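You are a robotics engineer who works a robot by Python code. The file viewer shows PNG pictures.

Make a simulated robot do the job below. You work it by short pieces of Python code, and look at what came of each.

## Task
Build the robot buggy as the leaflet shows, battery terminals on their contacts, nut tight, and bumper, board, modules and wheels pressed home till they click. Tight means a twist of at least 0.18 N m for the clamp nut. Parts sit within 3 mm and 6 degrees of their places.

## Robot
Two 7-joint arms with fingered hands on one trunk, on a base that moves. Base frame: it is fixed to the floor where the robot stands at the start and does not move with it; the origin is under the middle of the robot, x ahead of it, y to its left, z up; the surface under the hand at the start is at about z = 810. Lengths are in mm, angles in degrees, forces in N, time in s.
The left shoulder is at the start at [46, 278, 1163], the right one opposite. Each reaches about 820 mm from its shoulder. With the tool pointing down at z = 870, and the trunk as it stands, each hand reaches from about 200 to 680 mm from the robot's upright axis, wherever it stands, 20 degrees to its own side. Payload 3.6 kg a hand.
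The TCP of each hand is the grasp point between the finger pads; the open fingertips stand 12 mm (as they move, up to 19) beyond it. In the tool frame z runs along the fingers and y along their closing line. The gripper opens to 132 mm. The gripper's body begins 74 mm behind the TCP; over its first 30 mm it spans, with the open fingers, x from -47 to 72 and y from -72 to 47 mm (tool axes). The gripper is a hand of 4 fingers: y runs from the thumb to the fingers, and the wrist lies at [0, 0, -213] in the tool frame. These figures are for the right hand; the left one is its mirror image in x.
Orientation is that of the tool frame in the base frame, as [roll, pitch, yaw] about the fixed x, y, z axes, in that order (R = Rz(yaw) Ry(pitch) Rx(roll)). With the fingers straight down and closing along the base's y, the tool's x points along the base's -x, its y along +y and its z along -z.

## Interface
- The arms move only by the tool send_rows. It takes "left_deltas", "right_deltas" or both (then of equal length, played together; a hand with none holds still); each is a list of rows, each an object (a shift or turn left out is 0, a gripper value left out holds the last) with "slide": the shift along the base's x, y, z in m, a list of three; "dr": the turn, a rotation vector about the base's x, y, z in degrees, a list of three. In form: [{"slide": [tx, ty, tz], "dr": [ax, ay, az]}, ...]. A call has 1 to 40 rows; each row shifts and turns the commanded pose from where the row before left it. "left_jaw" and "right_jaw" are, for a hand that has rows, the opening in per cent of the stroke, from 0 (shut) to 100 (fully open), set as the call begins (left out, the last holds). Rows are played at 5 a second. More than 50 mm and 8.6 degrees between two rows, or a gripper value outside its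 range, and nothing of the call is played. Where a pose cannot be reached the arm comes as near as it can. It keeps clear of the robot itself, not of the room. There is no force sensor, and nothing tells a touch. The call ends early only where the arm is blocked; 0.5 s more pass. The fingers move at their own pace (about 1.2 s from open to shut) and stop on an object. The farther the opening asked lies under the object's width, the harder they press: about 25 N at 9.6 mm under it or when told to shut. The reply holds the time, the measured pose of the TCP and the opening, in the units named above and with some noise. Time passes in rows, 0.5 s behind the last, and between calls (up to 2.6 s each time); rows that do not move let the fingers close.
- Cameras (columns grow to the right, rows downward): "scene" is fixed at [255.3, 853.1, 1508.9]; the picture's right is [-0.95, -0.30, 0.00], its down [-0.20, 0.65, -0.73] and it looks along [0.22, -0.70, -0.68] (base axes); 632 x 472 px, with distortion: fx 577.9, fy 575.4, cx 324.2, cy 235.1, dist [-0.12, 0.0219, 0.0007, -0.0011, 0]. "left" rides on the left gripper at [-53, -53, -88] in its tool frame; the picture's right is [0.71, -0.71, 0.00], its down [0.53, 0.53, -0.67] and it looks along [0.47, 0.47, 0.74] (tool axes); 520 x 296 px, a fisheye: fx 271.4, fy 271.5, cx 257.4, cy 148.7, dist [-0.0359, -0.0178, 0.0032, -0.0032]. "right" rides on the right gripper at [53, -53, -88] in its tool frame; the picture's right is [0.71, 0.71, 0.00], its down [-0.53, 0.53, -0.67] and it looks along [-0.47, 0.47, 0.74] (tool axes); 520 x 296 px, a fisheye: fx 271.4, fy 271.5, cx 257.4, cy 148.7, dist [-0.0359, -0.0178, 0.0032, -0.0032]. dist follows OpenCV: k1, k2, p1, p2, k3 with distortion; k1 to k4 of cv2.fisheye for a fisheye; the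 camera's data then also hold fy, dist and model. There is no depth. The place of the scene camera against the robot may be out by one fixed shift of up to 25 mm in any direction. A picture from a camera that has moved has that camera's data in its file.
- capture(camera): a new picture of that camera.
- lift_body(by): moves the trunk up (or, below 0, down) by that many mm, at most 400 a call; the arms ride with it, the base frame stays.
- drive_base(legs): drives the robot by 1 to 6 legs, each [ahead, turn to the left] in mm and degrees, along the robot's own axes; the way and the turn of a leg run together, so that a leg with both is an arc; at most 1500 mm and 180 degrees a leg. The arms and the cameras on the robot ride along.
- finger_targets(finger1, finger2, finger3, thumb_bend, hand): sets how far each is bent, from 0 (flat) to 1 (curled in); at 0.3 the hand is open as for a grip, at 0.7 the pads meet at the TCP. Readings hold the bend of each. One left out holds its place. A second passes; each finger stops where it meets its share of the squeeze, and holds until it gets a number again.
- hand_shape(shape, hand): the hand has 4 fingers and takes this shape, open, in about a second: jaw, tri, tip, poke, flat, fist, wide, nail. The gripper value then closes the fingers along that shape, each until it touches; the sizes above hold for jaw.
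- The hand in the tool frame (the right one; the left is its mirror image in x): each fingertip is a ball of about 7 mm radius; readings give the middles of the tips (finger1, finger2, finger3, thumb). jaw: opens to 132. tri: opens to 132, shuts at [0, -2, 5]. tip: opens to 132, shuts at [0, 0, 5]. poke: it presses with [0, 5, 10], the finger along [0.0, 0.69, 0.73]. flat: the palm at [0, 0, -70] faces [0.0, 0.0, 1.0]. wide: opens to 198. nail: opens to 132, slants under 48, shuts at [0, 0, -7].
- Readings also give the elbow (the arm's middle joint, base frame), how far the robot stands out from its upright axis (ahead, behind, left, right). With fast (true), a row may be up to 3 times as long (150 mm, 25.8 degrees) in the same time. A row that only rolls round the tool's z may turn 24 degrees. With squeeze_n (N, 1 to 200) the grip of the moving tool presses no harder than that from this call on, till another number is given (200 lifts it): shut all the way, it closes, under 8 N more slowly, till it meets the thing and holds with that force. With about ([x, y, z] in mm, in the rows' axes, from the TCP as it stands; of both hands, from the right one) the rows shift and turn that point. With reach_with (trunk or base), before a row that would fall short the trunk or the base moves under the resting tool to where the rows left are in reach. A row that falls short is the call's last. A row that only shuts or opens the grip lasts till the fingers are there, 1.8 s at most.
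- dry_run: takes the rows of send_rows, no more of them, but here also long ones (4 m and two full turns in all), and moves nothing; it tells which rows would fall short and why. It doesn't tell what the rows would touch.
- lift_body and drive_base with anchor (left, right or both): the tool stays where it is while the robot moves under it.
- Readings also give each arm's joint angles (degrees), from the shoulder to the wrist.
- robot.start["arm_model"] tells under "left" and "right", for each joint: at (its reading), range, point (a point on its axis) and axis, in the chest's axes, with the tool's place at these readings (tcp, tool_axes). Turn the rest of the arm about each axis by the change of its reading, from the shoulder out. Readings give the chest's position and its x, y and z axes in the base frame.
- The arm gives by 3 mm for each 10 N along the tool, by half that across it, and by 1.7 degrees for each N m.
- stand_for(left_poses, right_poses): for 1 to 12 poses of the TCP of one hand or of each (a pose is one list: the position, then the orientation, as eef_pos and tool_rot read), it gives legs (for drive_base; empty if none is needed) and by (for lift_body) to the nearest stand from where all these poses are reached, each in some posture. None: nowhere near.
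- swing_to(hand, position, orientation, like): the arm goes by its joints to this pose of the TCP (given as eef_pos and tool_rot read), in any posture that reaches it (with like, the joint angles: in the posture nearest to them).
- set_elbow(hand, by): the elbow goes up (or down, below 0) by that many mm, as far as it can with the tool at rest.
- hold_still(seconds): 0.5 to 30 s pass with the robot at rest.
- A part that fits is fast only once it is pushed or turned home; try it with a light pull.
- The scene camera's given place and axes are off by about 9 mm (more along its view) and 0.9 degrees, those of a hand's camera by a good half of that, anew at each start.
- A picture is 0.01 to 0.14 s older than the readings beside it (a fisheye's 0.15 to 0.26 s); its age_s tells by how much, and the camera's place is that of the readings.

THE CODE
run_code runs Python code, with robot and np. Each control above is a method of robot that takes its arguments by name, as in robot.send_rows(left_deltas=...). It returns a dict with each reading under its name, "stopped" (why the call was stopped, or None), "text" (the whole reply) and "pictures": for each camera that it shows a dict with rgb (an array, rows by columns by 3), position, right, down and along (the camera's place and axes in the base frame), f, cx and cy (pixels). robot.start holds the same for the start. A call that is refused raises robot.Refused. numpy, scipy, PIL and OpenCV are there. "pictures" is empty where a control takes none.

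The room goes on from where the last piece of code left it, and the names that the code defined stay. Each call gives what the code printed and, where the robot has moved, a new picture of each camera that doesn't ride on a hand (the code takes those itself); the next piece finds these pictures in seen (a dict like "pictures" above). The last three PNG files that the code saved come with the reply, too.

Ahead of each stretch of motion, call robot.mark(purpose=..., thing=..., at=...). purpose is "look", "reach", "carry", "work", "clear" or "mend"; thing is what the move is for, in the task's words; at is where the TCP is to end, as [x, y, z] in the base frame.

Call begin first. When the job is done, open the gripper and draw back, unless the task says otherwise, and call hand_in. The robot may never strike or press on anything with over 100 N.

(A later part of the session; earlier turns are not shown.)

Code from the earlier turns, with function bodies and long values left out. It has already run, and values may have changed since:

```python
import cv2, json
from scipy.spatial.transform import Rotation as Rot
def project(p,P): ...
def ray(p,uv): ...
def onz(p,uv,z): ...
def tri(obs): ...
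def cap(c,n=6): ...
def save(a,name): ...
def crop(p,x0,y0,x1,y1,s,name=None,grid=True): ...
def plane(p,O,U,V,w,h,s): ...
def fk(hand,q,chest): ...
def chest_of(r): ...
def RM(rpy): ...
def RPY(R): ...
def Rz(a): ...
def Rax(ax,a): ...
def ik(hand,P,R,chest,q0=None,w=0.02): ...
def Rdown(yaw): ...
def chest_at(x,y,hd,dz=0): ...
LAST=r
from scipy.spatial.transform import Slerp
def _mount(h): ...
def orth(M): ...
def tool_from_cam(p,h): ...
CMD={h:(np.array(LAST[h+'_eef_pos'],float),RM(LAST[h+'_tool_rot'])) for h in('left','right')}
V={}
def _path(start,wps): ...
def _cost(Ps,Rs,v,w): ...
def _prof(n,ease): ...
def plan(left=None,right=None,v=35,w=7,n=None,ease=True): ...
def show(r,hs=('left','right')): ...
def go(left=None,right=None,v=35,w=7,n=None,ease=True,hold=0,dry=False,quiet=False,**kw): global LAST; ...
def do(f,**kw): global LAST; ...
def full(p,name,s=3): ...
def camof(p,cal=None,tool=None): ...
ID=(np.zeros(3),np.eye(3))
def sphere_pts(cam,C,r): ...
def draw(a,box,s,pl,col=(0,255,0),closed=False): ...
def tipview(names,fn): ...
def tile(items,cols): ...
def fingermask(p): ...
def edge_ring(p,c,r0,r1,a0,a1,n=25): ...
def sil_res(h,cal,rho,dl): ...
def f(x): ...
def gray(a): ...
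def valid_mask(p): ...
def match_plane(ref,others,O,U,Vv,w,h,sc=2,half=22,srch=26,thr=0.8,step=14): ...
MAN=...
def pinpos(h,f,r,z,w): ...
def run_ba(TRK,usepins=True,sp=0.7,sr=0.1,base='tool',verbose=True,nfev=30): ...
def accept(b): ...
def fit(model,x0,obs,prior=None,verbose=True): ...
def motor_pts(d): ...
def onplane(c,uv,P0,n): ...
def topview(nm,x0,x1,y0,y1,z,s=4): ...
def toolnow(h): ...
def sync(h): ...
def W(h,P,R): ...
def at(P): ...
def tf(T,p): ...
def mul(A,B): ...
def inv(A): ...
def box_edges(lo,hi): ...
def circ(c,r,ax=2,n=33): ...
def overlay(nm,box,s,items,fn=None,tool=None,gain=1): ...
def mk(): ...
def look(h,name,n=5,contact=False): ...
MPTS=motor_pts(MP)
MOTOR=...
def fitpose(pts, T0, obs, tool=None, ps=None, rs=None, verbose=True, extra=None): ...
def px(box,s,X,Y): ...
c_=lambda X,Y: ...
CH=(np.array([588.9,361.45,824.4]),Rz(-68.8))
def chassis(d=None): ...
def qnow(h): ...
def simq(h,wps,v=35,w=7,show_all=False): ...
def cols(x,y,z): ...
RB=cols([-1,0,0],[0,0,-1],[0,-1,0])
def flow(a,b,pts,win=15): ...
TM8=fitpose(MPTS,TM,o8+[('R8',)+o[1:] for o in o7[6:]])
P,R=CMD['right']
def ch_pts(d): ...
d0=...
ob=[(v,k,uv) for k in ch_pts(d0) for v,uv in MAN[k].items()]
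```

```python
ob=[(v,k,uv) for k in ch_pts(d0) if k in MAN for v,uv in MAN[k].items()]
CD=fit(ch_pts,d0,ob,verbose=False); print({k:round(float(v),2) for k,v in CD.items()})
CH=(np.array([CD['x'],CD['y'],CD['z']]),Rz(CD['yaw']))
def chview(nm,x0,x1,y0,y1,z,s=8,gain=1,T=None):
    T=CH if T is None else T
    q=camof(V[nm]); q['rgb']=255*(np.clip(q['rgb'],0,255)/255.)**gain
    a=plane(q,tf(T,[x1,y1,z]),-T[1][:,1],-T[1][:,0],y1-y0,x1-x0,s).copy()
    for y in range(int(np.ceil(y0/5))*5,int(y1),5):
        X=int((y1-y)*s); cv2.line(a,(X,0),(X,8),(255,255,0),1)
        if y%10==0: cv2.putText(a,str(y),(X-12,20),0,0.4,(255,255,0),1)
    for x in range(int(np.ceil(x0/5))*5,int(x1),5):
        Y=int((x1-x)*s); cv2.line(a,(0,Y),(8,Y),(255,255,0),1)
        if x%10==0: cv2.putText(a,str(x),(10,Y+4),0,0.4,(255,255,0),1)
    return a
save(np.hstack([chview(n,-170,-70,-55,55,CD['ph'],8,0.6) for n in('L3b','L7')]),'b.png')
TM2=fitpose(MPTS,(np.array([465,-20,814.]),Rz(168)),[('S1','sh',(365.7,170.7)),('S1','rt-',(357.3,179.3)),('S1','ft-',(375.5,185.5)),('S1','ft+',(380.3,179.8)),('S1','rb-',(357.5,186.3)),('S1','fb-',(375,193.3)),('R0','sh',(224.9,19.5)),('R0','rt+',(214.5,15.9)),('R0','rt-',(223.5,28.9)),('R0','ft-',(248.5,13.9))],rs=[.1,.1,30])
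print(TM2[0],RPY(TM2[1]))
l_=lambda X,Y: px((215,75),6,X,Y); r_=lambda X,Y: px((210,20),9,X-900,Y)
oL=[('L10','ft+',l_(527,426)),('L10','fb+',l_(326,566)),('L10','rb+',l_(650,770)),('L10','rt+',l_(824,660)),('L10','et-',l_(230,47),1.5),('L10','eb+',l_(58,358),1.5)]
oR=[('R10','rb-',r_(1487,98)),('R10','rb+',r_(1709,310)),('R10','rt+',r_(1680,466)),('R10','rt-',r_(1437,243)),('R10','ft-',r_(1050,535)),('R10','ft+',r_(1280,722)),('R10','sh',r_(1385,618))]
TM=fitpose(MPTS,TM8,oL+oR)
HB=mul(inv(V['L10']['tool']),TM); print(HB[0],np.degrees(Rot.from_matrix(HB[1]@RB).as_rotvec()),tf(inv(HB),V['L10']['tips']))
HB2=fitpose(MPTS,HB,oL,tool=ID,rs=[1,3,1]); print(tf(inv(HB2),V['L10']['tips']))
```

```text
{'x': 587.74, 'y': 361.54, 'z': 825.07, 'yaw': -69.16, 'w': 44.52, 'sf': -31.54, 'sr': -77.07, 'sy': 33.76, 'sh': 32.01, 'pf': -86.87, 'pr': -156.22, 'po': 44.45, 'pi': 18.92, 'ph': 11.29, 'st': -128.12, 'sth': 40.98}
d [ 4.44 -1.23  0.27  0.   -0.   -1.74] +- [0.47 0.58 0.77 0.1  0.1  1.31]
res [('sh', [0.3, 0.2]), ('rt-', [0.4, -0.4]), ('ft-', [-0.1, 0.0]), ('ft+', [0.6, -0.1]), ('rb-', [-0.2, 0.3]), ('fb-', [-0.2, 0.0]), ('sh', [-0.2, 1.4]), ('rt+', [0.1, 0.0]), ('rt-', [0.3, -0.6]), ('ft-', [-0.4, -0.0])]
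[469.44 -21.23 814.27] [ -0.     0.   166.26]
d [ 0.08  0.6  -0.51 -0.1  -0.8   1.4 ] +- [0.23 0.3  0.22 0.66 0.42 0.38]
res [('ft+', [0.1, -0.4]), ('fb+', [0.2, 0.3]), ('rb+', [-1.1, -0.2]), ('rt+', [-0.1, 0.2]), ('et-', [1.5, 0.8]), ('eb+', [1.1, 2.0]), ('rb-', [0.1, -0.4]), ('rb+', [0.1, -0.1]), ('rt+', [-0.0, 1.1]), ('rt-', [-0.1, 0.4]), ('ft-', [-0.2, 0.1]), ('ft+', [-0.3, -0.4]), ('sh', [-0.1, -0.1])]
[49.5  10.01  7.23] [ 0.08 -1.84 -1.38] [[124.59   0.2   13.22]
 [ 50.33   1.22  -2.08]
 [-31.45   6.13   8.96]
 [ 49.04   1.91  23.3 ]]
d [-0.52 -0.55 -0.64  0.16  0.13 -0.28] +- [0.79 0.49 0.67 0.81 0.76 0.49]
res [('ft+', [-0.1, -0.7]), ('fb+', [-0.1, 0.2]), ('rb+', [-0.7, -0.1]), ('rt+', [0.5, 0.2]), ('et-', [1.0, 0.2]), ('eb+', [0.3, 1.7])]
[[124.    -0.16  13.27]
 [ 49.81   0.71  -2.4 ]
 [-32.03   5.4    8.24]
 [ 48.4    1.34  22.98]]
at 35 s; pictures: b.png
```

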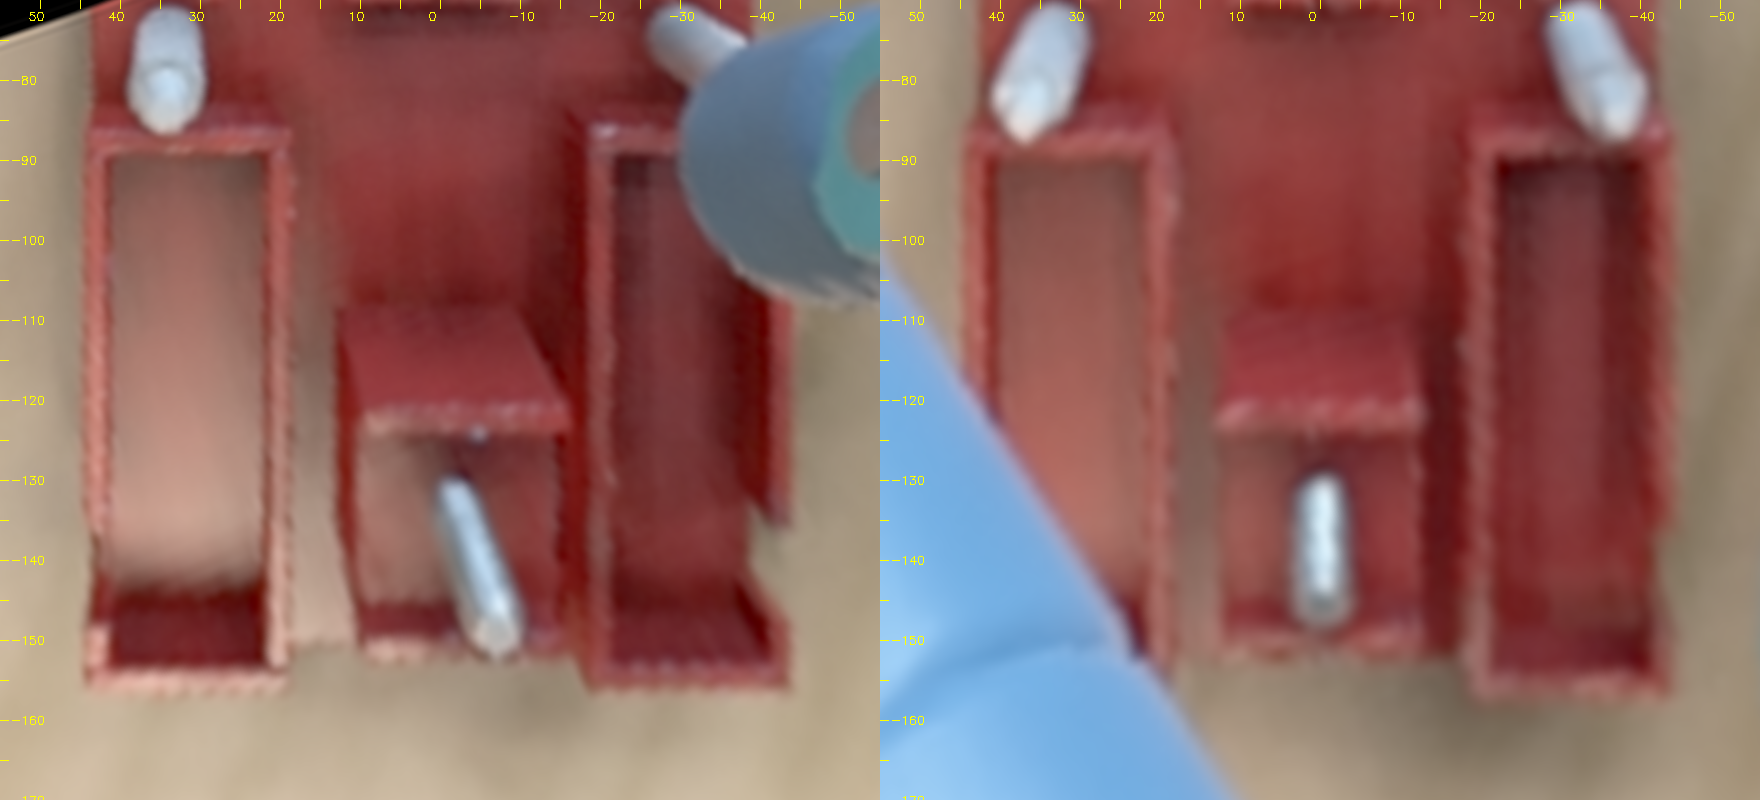

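```python
HB=((HB[0]+HB2[0])/2,orth(HB[1]+HB2[1]))
def pocket(side,h):  # h: motor's underside above the wall tops
    if side=='r': return mul(CH,(np.array([-152.6,-22.35,CD['ph']+10.8+h]),cols([1,0,0],[0,0,1],[0,-1,0])))
    return mul(CH,(np.array([-152.6,22.35,CD['ph']+10.8+h]),cols([1,0,0],[0,0,-1],[0,1,0])))
TBh=mul(pocket('r',20),inv(HB)); print(TBh[0],RPY(TBh[1]),tf(inv(CH),tf(TBh,V['L10']['tips'])))
GA2=(np.array([16,0,15.]),Rdown(180)); TA2=mul(TM2,GA2); print(TA2[0],RPY(TA2[1]))
def mid(A,B,t,dz=0): return (A[0]*(1-t)+B[0]*t+[0,0,dz],Slerp([0,1],Rot.from_matrix([A[1],B[1]]))(t).as_matrix())
wl=[W('left',TBh[0]+[0,-8,35],TBh[1]),W('left',*TBh)]
TA2h=(TA2[0]+[0,0,55],TA2[1])
wr=[mid(CMD['right'],TA2h,0.5,25),W('right',*TA2h)]
simq('left',wl); simq('right',wr)
robot.mark(purpose='carry',thing='motor',at=at(TBh[0]))
go(left=wl,right=wr,hold=3,right_jaw=35); print(LAST['left_fingertips'],LAST['right_fingertips'])
look('left','L11'); look('right','R11')
def chassis():
    d=CD; ph=d['ph']; L=[np.array([[-156.2,-44.5,0],[0,-44.5,0],[0,44.5,0],[-156.2,44.5,0]])]
    L=[np.linspace(L[0][i],L[0][i+1],12) for i in range(3)]
    def loop(x0,x1,y0,y1,z):
        c=[[x0,y0,z],[x1,y0,z],[x1,y1,z],[x0,y1,z],[x0,y0,z]]; return np.vstack([np.linspace(c[i],c[i+1],8) for i in range(4)])
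    for s_ in(1,-1):
        L+=[loop(-156.2,-86.7,s_*18.9,s_*44.4,ph),loop(-153.5,-89.3,s_*21.7,s_*41.5,ph)]
        for x in(d['sf'],d['sr']): L+=[circ((x,s_*d['sy'],0),4),circ((x,s_*d['sy'],23),4),circ((x,s_*d['sy'],32),2.2)]
    L+=[loop(-141.5,-114.7,-12,12,25.5),circ((d['st'],0,d['sth']),3)]
    return L
CHM=chassis()
overlay('L11',(130,0,430,260),5,[(CH,CHM),(mul(V['L11']['tool'],HB),MOTOR)],'a.png'); overlay('R11',(0,0,520,296),3,[(TM2,MOTOR)],'b.png');
```

```text
[519.72 446.33 872.52] [179.87  -1.78 109.32] [[ -28.31  -35.6    42.11]
 [-102.53  -20.12   43.05]
 [-184.34  -30.95   47.85]
 [-103.88  -45.49   43.71]]
[453.9  -17.43 829.27] [180.     0.   166.26]
left end q [ 79.  32. -78.  94. -98.  85. -92.] worst 0.0 min [ 78.  29. -78.  89. -98.  74. -92.] max [ 82.  32. -64.  94. -88.  88. -24.] elbow [ 389.  695. 1123.]
right end q [ 45.  93. -58. 135.  83. -73. -12.] worst 0.0 min [ 37.  64. -58. 134.  58. -73. -12.] max [ 46.  93. -49. 140.  88. -29.   2.] elbow [ 308. -253. 1184.]
left: pos [519.4 447.1 872. ] err [-0.02  0.47  0.78] rot err [0.2  0.1  0.08] open 14.9 bend [0.27, 0.67, 0.2, 0.66] q [79.6, 31.7, -77.5, 93.9, -97.6, 85.2, -91.8]
right: pos [453.2 -20.  884.4] err [-0.1  -1.37  0.13] rot err [0.36 0.22 0.24] open 47.6 bend [0.05, 0.56, 0.06, 0.56] q [44.6, 93.8, -58.0, 135.3, 83.1, -72.8, -12.6]
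[[-75.3, -0.2, 3.0], [-0.7, 13.3, 4.4], [80.9, 0.3, 2.1], [0.0, -12.1, 3.7]] [[96.3, -0.7, -10.0], [1.2, 30.6, 5.5], [-94.6, -0.1, -8.3], [-0.2, -30.1, 4.6]]
at 39 s; pictures: scene, a.png, b.png
```

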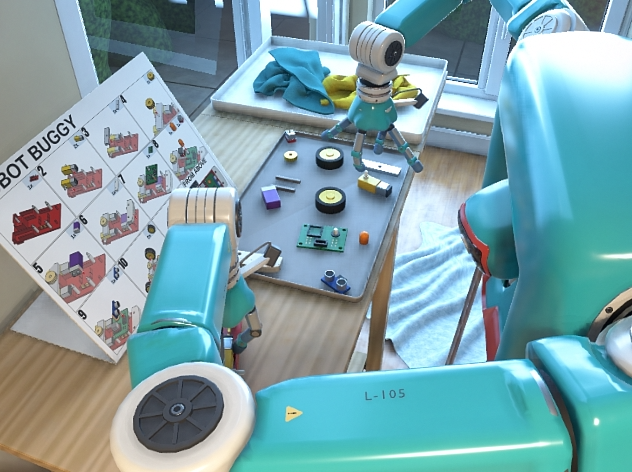

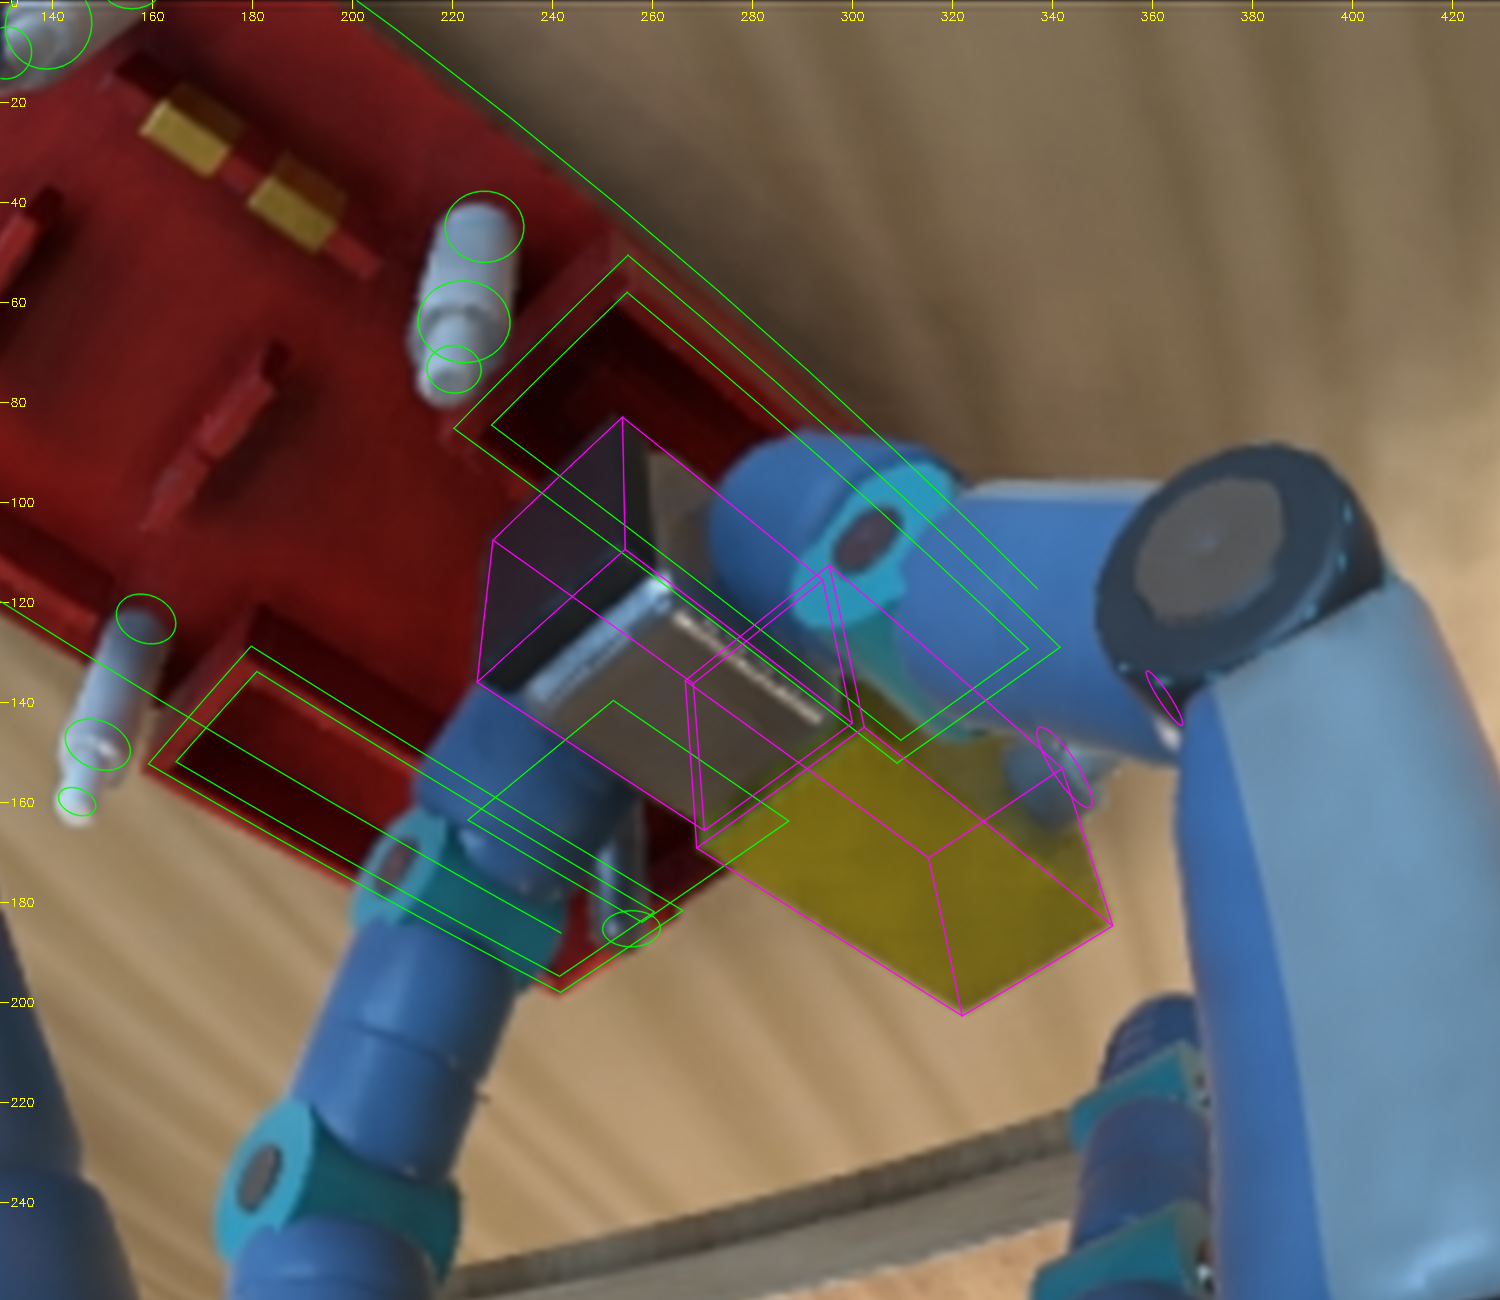

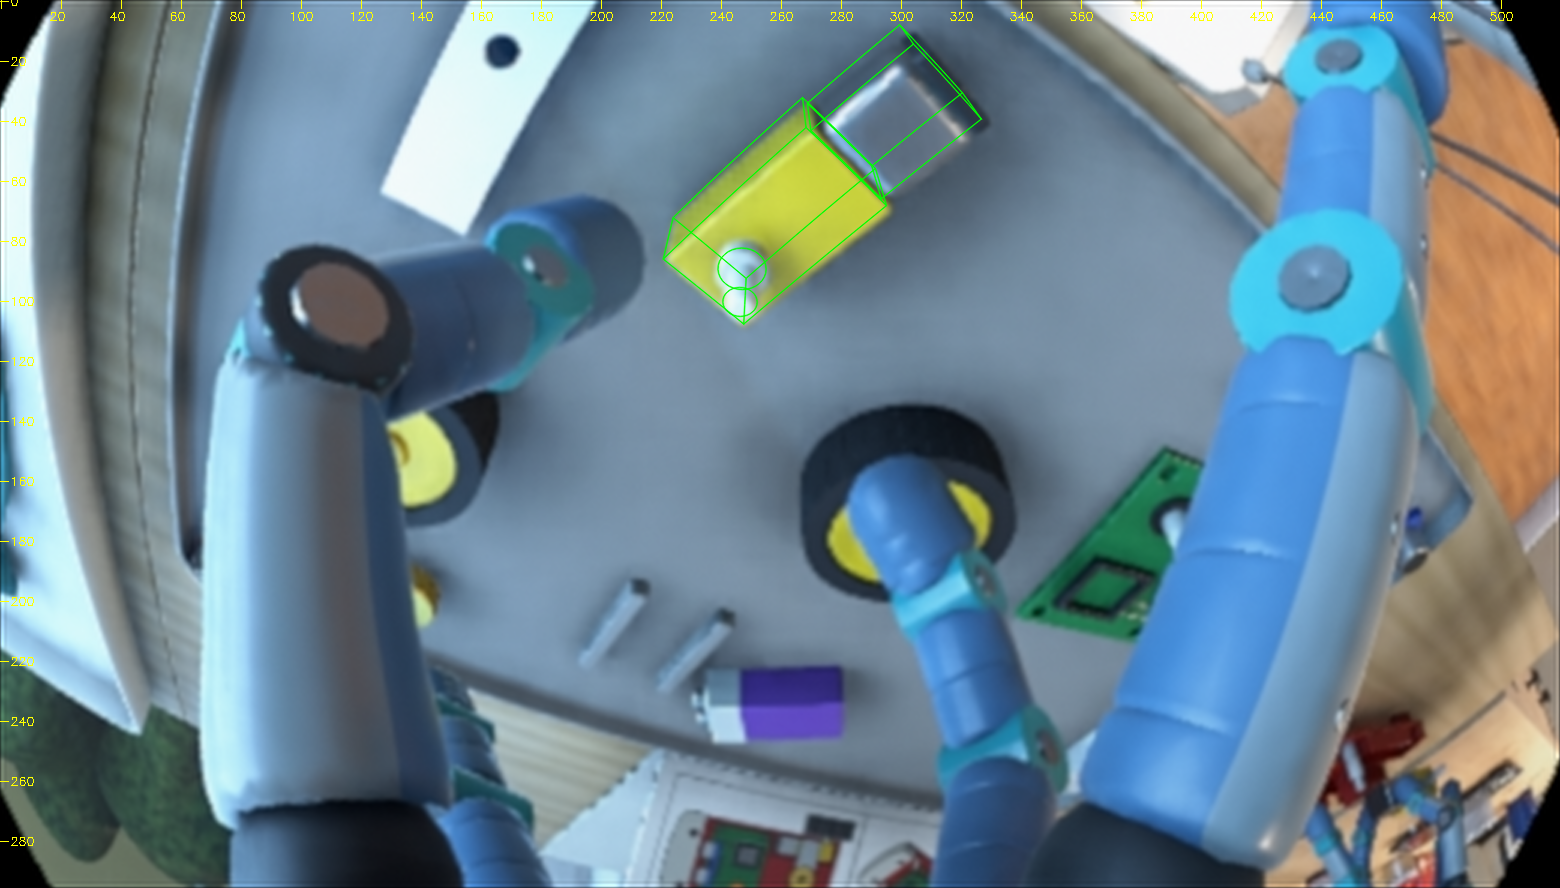

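```python
do(robot.finger_targets,finger1=0,finger3=0,hand='left'); print(LAST['left_fingertips'],LAST['left_opening'],LAST['left_bend'],LAST['left_shape'])
do(robot.hold_still,seconds=0.5); print(LAST['left_fingertips'],LAST['left_opening'])
look('left','L12',8)
overlay('L12',(100,0,340,210),7,[],'a.png',gain=-0.6); overlay('L12',(130,0,430,260),5,[(CH,CHM),(mul(V['L12']['tool'],HB),MOTOR)],'b.png');
```

```text
[[-96.9, -0.4, -10.1], [-0.7, 13.3, 4.4], [91.2, -0.1, -4.2], [0.0, -12.1, 3.7]] 83.3 [0.05, 0.67, 0.12, 0.66] fingers
[[-96.9, -0.4, -10.1], [-0.7, 13.3, 4.4], [92.8, -0.5, -6.5], [0.0, -12.1, 3.7]] 83.1
at 40 s; pictures: scene, a.png, b.png
```

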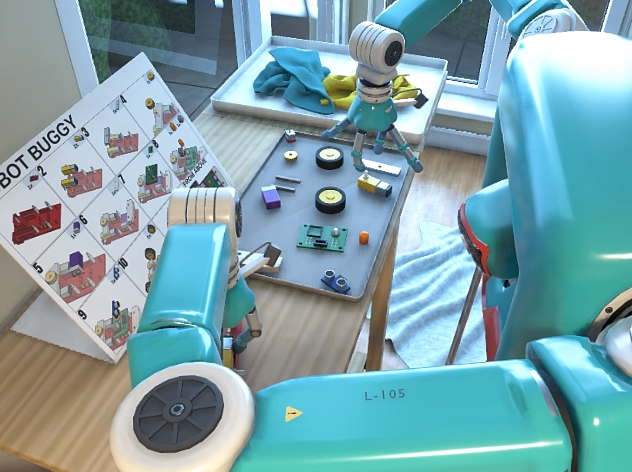

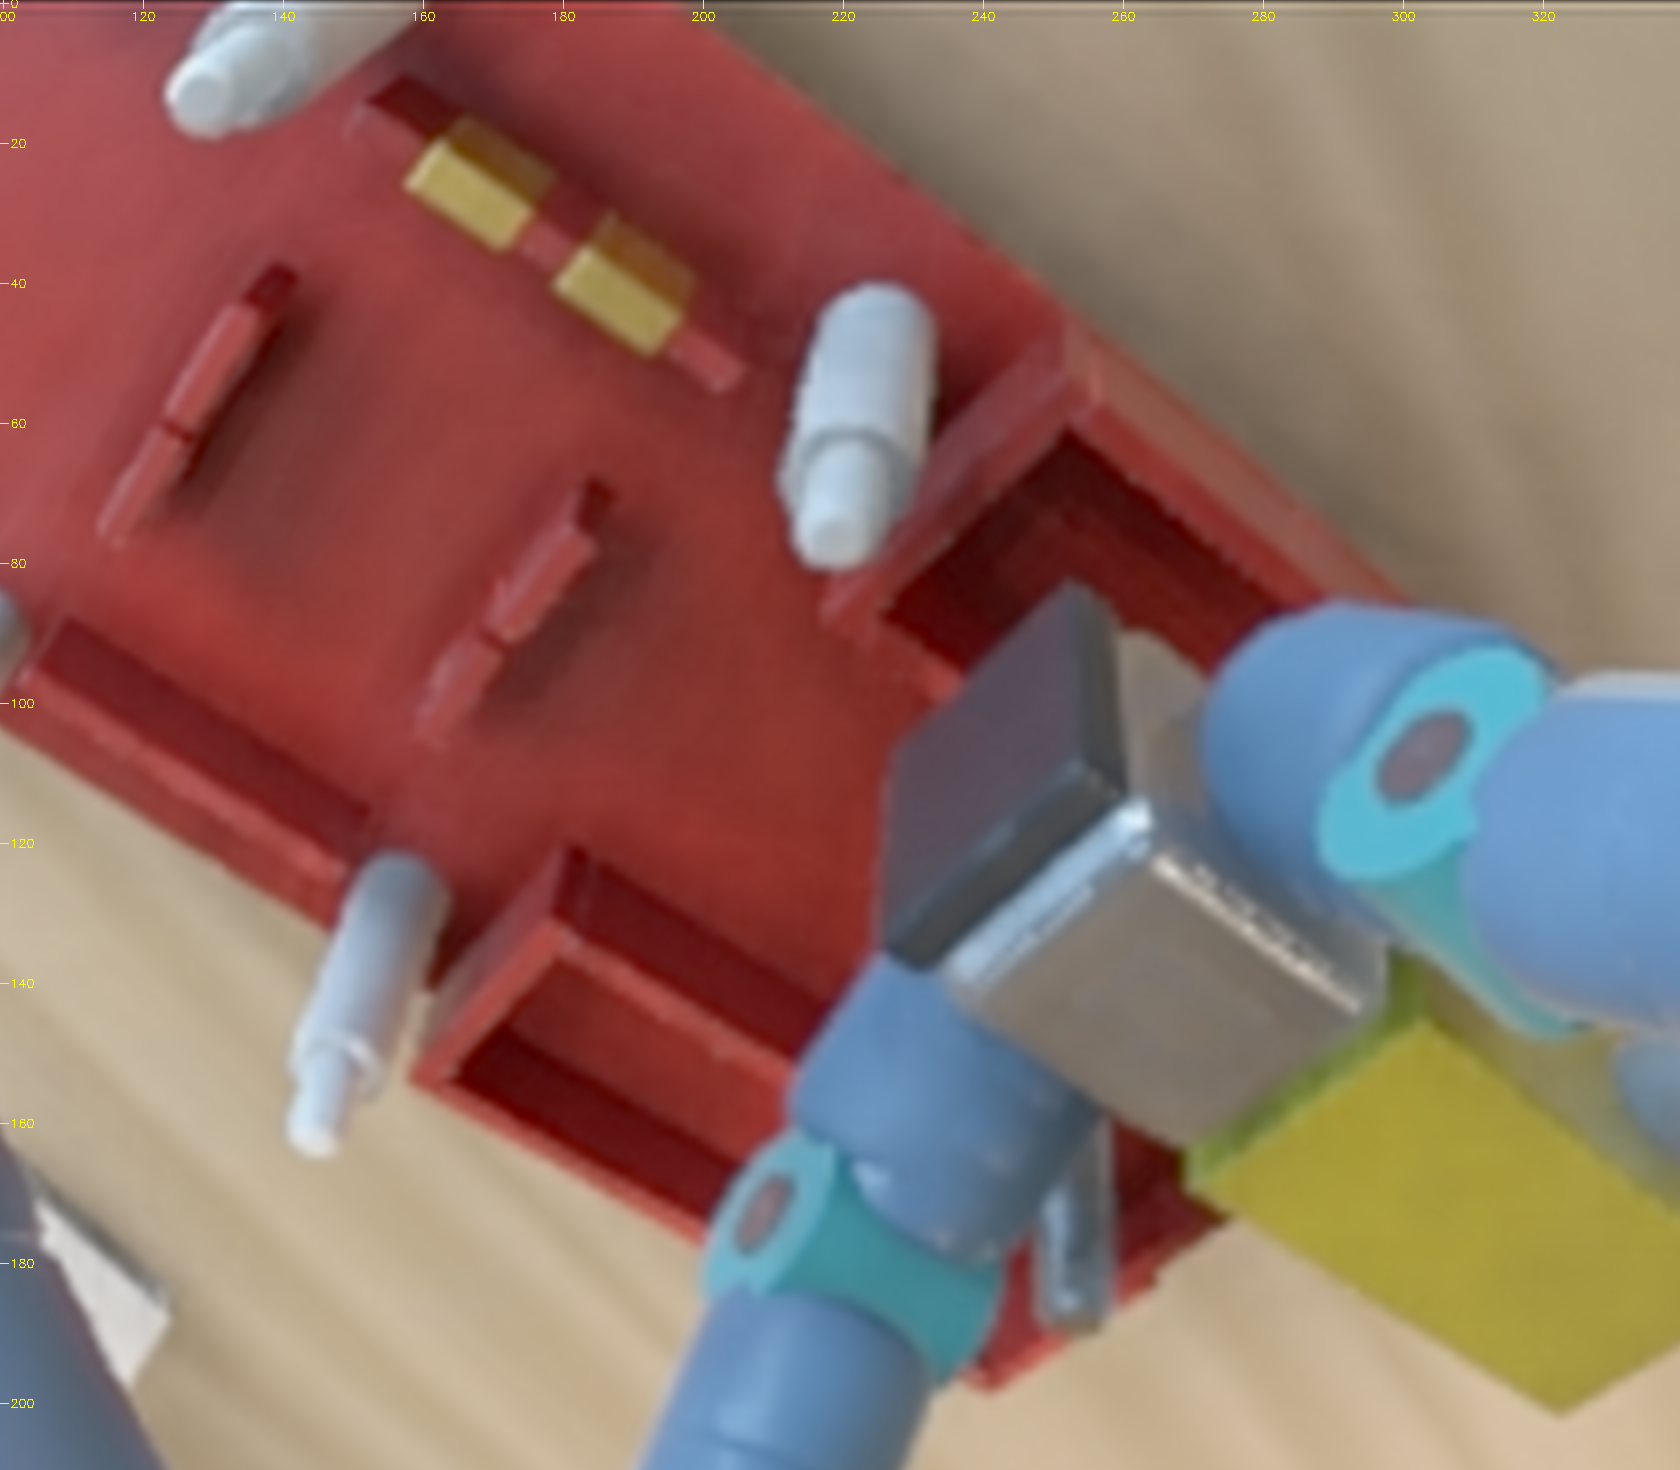

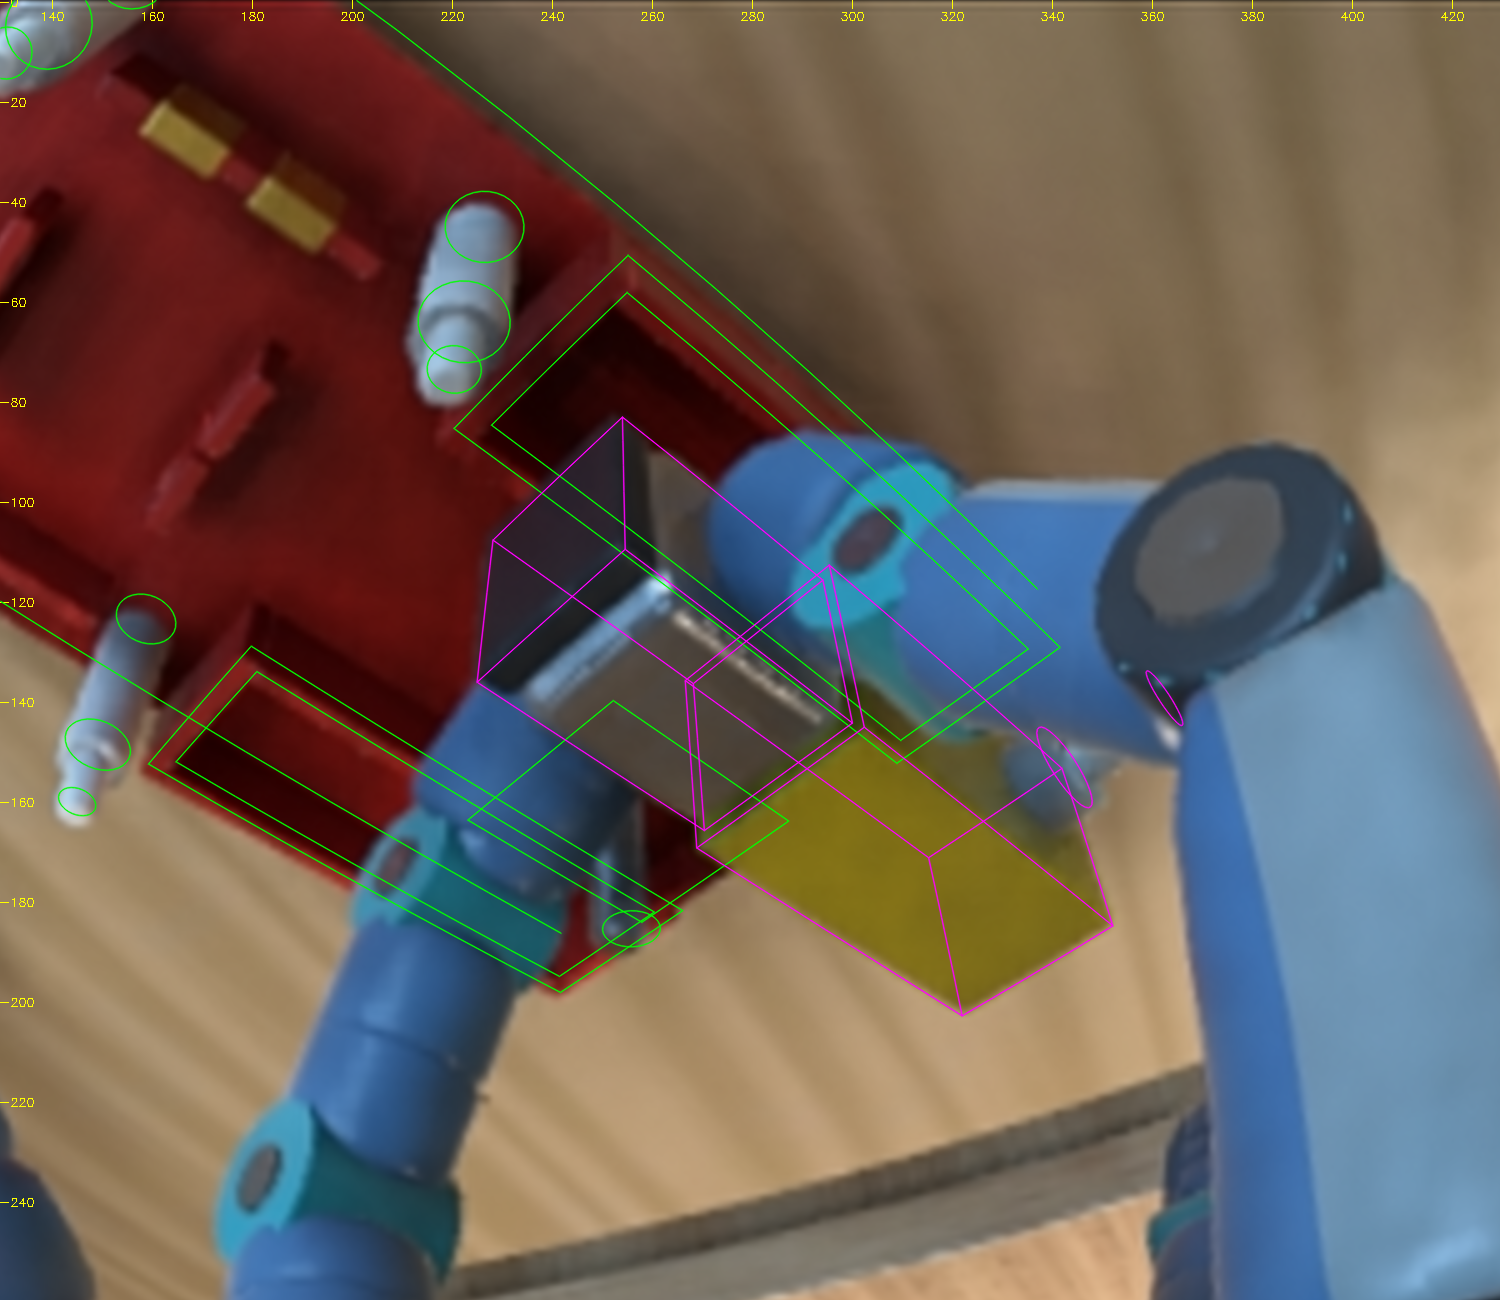

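```python
MAN['rfo']=dict(S0=(237.7,350.5),L7=(189.3,137.5),L8=(175.5,175))
for k,uv in dict(FR=(128.1,13.1),RR=(217.8,76.2),RL=(144.1,162.1),stud=(252.9,186.9),lfo=(157.8,153.5),lfi=(179.1,129.8),lro=(240.6,198.8),rfi=(216.4,86.9),rfo=(254.2,52.4)).items(): MAN[k]['L12']=uv
MAN['m2sh']=dict(S1=(365.7,170.7),R0=(224.9,19.5),R11=(247,100.3)); MAN['barhole']=dict(S1=(379.3,166),R11=(167,16.7))
for k in('R4','R6','L7','R3','L3','R2'): V[k]['loose']=True
b=run_ba(mk(),sp=0.7,sr=0.07); accept(b)
ob=[(v,k,uv) for k in ch_pts(d0) if k in MAN for v,uv in MAN[k].items()]
CD=fit(ch_pts,CD,ob,verbose=False); print({k:round(float(v),2) for k,v in CD.items()})
CH=(np.array([CD['x'],CD['y'],CD['z']]),Rz(CD['yaw'])); CHM=chassis()
c=camof(V['L12'])
print(tf(inv(CH),onz(c,[(252.4,60.2),(225.2,86.9),(163.4,153.2),(178.4,135.9)],CD['z']+CD['ph'])))
oL2=[('L12',)+o[1:] for o in oL]
HB=fitpose(MPTS,HB,oL2,tool=ID,ps=[.7]*3,rs=[0.7,1,0.5])
Tm=mul(V['L12']['tool2'],HB); Tw=pocket('r',20)
print('motor centre in chassis',tf(inv(CH),tf(Tm,[31.2,0,9.25])),'want',tf(inv(CH),tf(Tw,[31.2,0,9.25])),np.degrees(Rot.from_matrix(CH[1].T@Tm[1]@Tw[1].T@CH[1]).as_rotvec()))
overlay('L12',(130,0,430,260),5,[(CH,CHM),(Tm,MOTOR)],'b.png',gain=-0.7);
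```

```text
right [-0.79  4.22  1.98 -0.04 -0.25  0.04] +- [0.36 0.33 0.65 0.09 0.08 0.06]
left [ 3.4   8.73  4.31  0.01 -0.06  0.27] +- [0.45 0.36 0.69 0.15 0.16 0.1 ]
scene [ -2.18 -12.82 -21.92  -0.46   0.14   1.21] +- [1.48 1.47 1.58 0.09 0.12 0.07]
leaf [679.54  -0.02   0.58] pins [ 68.33 -14.6    6.98  58.38 -40.18   7.04   7.37  73.35   3.36] pin rms 0.36781896766715233
L0 1 med 0.15 [-0.1   0.03  0.05  0.    0.01  0.  ]
L12 9 med 0.21 [-0.91 -0.1  -0.28  0.01 -0.   -0.  ]
L2 1 med 0.15 [ 0.07 -0.11 -0.1  -0.01 -0.01  0.  ]
L3 11 med 0.20 [-0.39  0.05  0.65  0.01  0.02  0.01]
L7 13 med 0.24 [ 0.62  0.62 -0.33  0.01 -0.01  0.01]
L8 8 med 0.15 [ 0.13  0.48  0.28  0.01 -0.   -0.01]
R0 100 med 0.06 [-0.39  0.09  0.76  0.01 -0.    0.01]
R1 132 med 0.03 [ 0.34 -1.38 -0.61  0.01  0.   -0.05]
R11 2 med 0.05 [ 0.01 -0.18 -0.06 -0.   -0.    0.  ]
R2 133 med 0.03 [-0.36  0.5  -0.07  0.   -0.    0.02]
R3 7 med 0.14 [-0.1   0.08 -0.21  0.   -0.   -0.01]
R3b 36 med 0.03 [ 0.08  0.22 -0.06  0.02 -0.   -0.02]
R4 13 med 0.05 [ 0.42  0.31  1.15 -0.03 -0.01  0.05]
R6 40 med 0.04 [ 0.31 -0.8  -1.38 -0.04  0.03 -0.04]
R8 72 med 0.04 [ 0.27  0.23  0.27  0.01 -0.03  0.01]
S0 227 med 0.04 
S1 2 med 0.16 
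{'x': 588.0, 'y': 361.58, 'z': 825.08, 'yaw': -69.16, 'w': 44.52, 'sf': -31.54, 'sr': -77.16, 'sy': 33.69, 'sh': 32.17, 'pf': -86.71, 'pr': -156.18, 'po': 44.35, 'pi': 18.79, 'ph': 11.19, 'st': -127.74, 'sth': 41.2}
[[-89.35 -41.15  11.19]
 [-89.32 -21.12  11.19]
 [-89.34  41.68  11.19]
 [-89.15  22.64  11.19]]
d [-0.13 -0.18  0.    0.03  0.12 -0.1 ] +- [0.44 0.33 0.42 0.6  0.55 0.35]
res [('ft+', [-0.1, -0.6]), ('fb+', [-0.1, 0.2]), ('rb+', [-0.8, -0.1]), ('rt+', [0.4, 0.2]), ('et-', [1.1, 0.4]), ('eb+', [0.5, 1.8])]
motor centre in chassis [-121.25  -32.94   42.01] want [-121.4   -31.6    41.99] [0.06 0.36 0.26]
at 40 s; pictures: b.png
```

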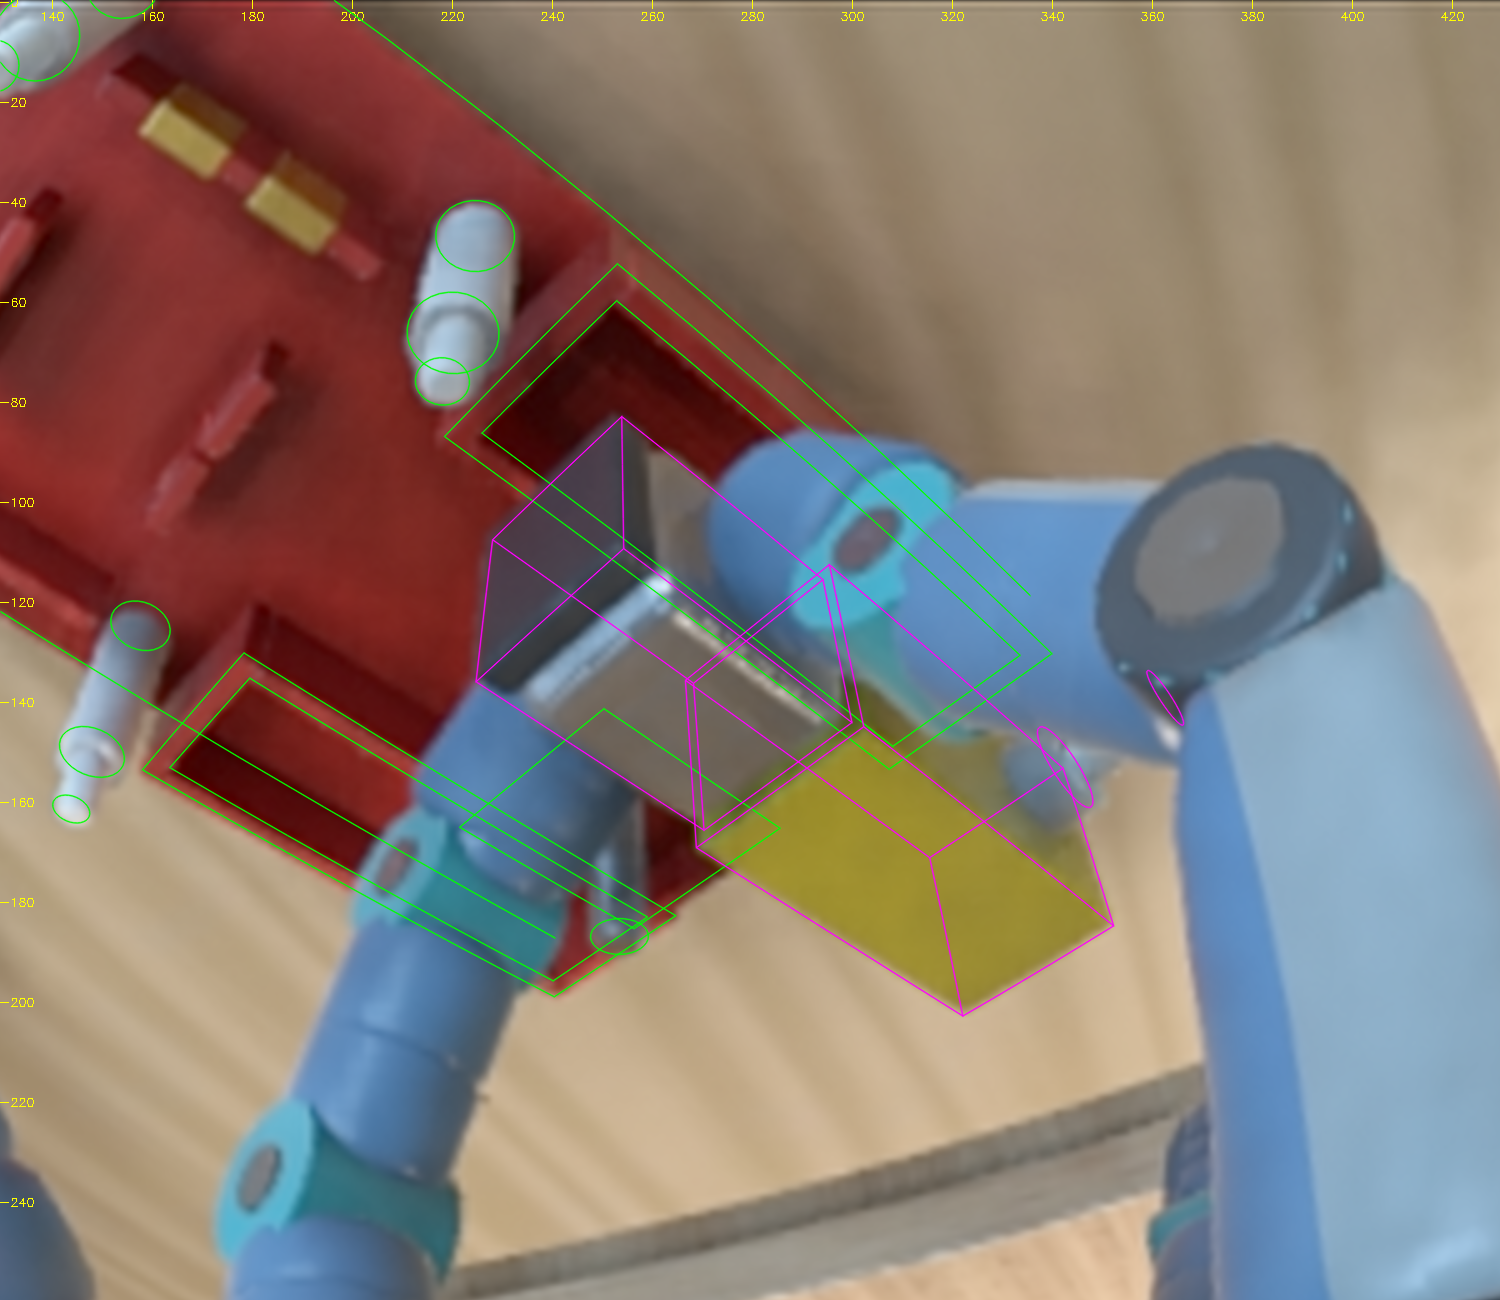

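```python
def rel(h,d,frame=None,dR=None):
    P,R=CMD[h]; F=np.eye(3) if frame is None else frame
    return (P+F@np.array(d,float),R if dR is None else dR@R)
robot.mark(purpose='carry',thing='motor',at=at(CMD['left'][0]+[0,0,-24]))
go(left=[rel('left',[-0.1,1.7,-18],CH[1],Rz(-0.25))],v=7,hold=3)
look('left','L13',8); Tm=mul(V['L13']['tool'],HB)
overlay('L13',(150,20,370,220),7,[(CH,CHM),(Tm,MOTOR)],'b.png',gain=-0.6); overlay('L13',(150,20,370,220),7,[],'a.png',gain=-0.6);
```

```text
left: pos [519.2 446.5 855.4] err [-1.77 -0.83  2.18] rot err [0.2  0.1  0.43] open 83.1 bend [0.05, 0.67, 0.09, 0.66] q [78.1, 31.0, -78.7, 92.7, -99.2, 83.7, -92.4]
at 42 s; pictures: scene, b.png, a.png
```

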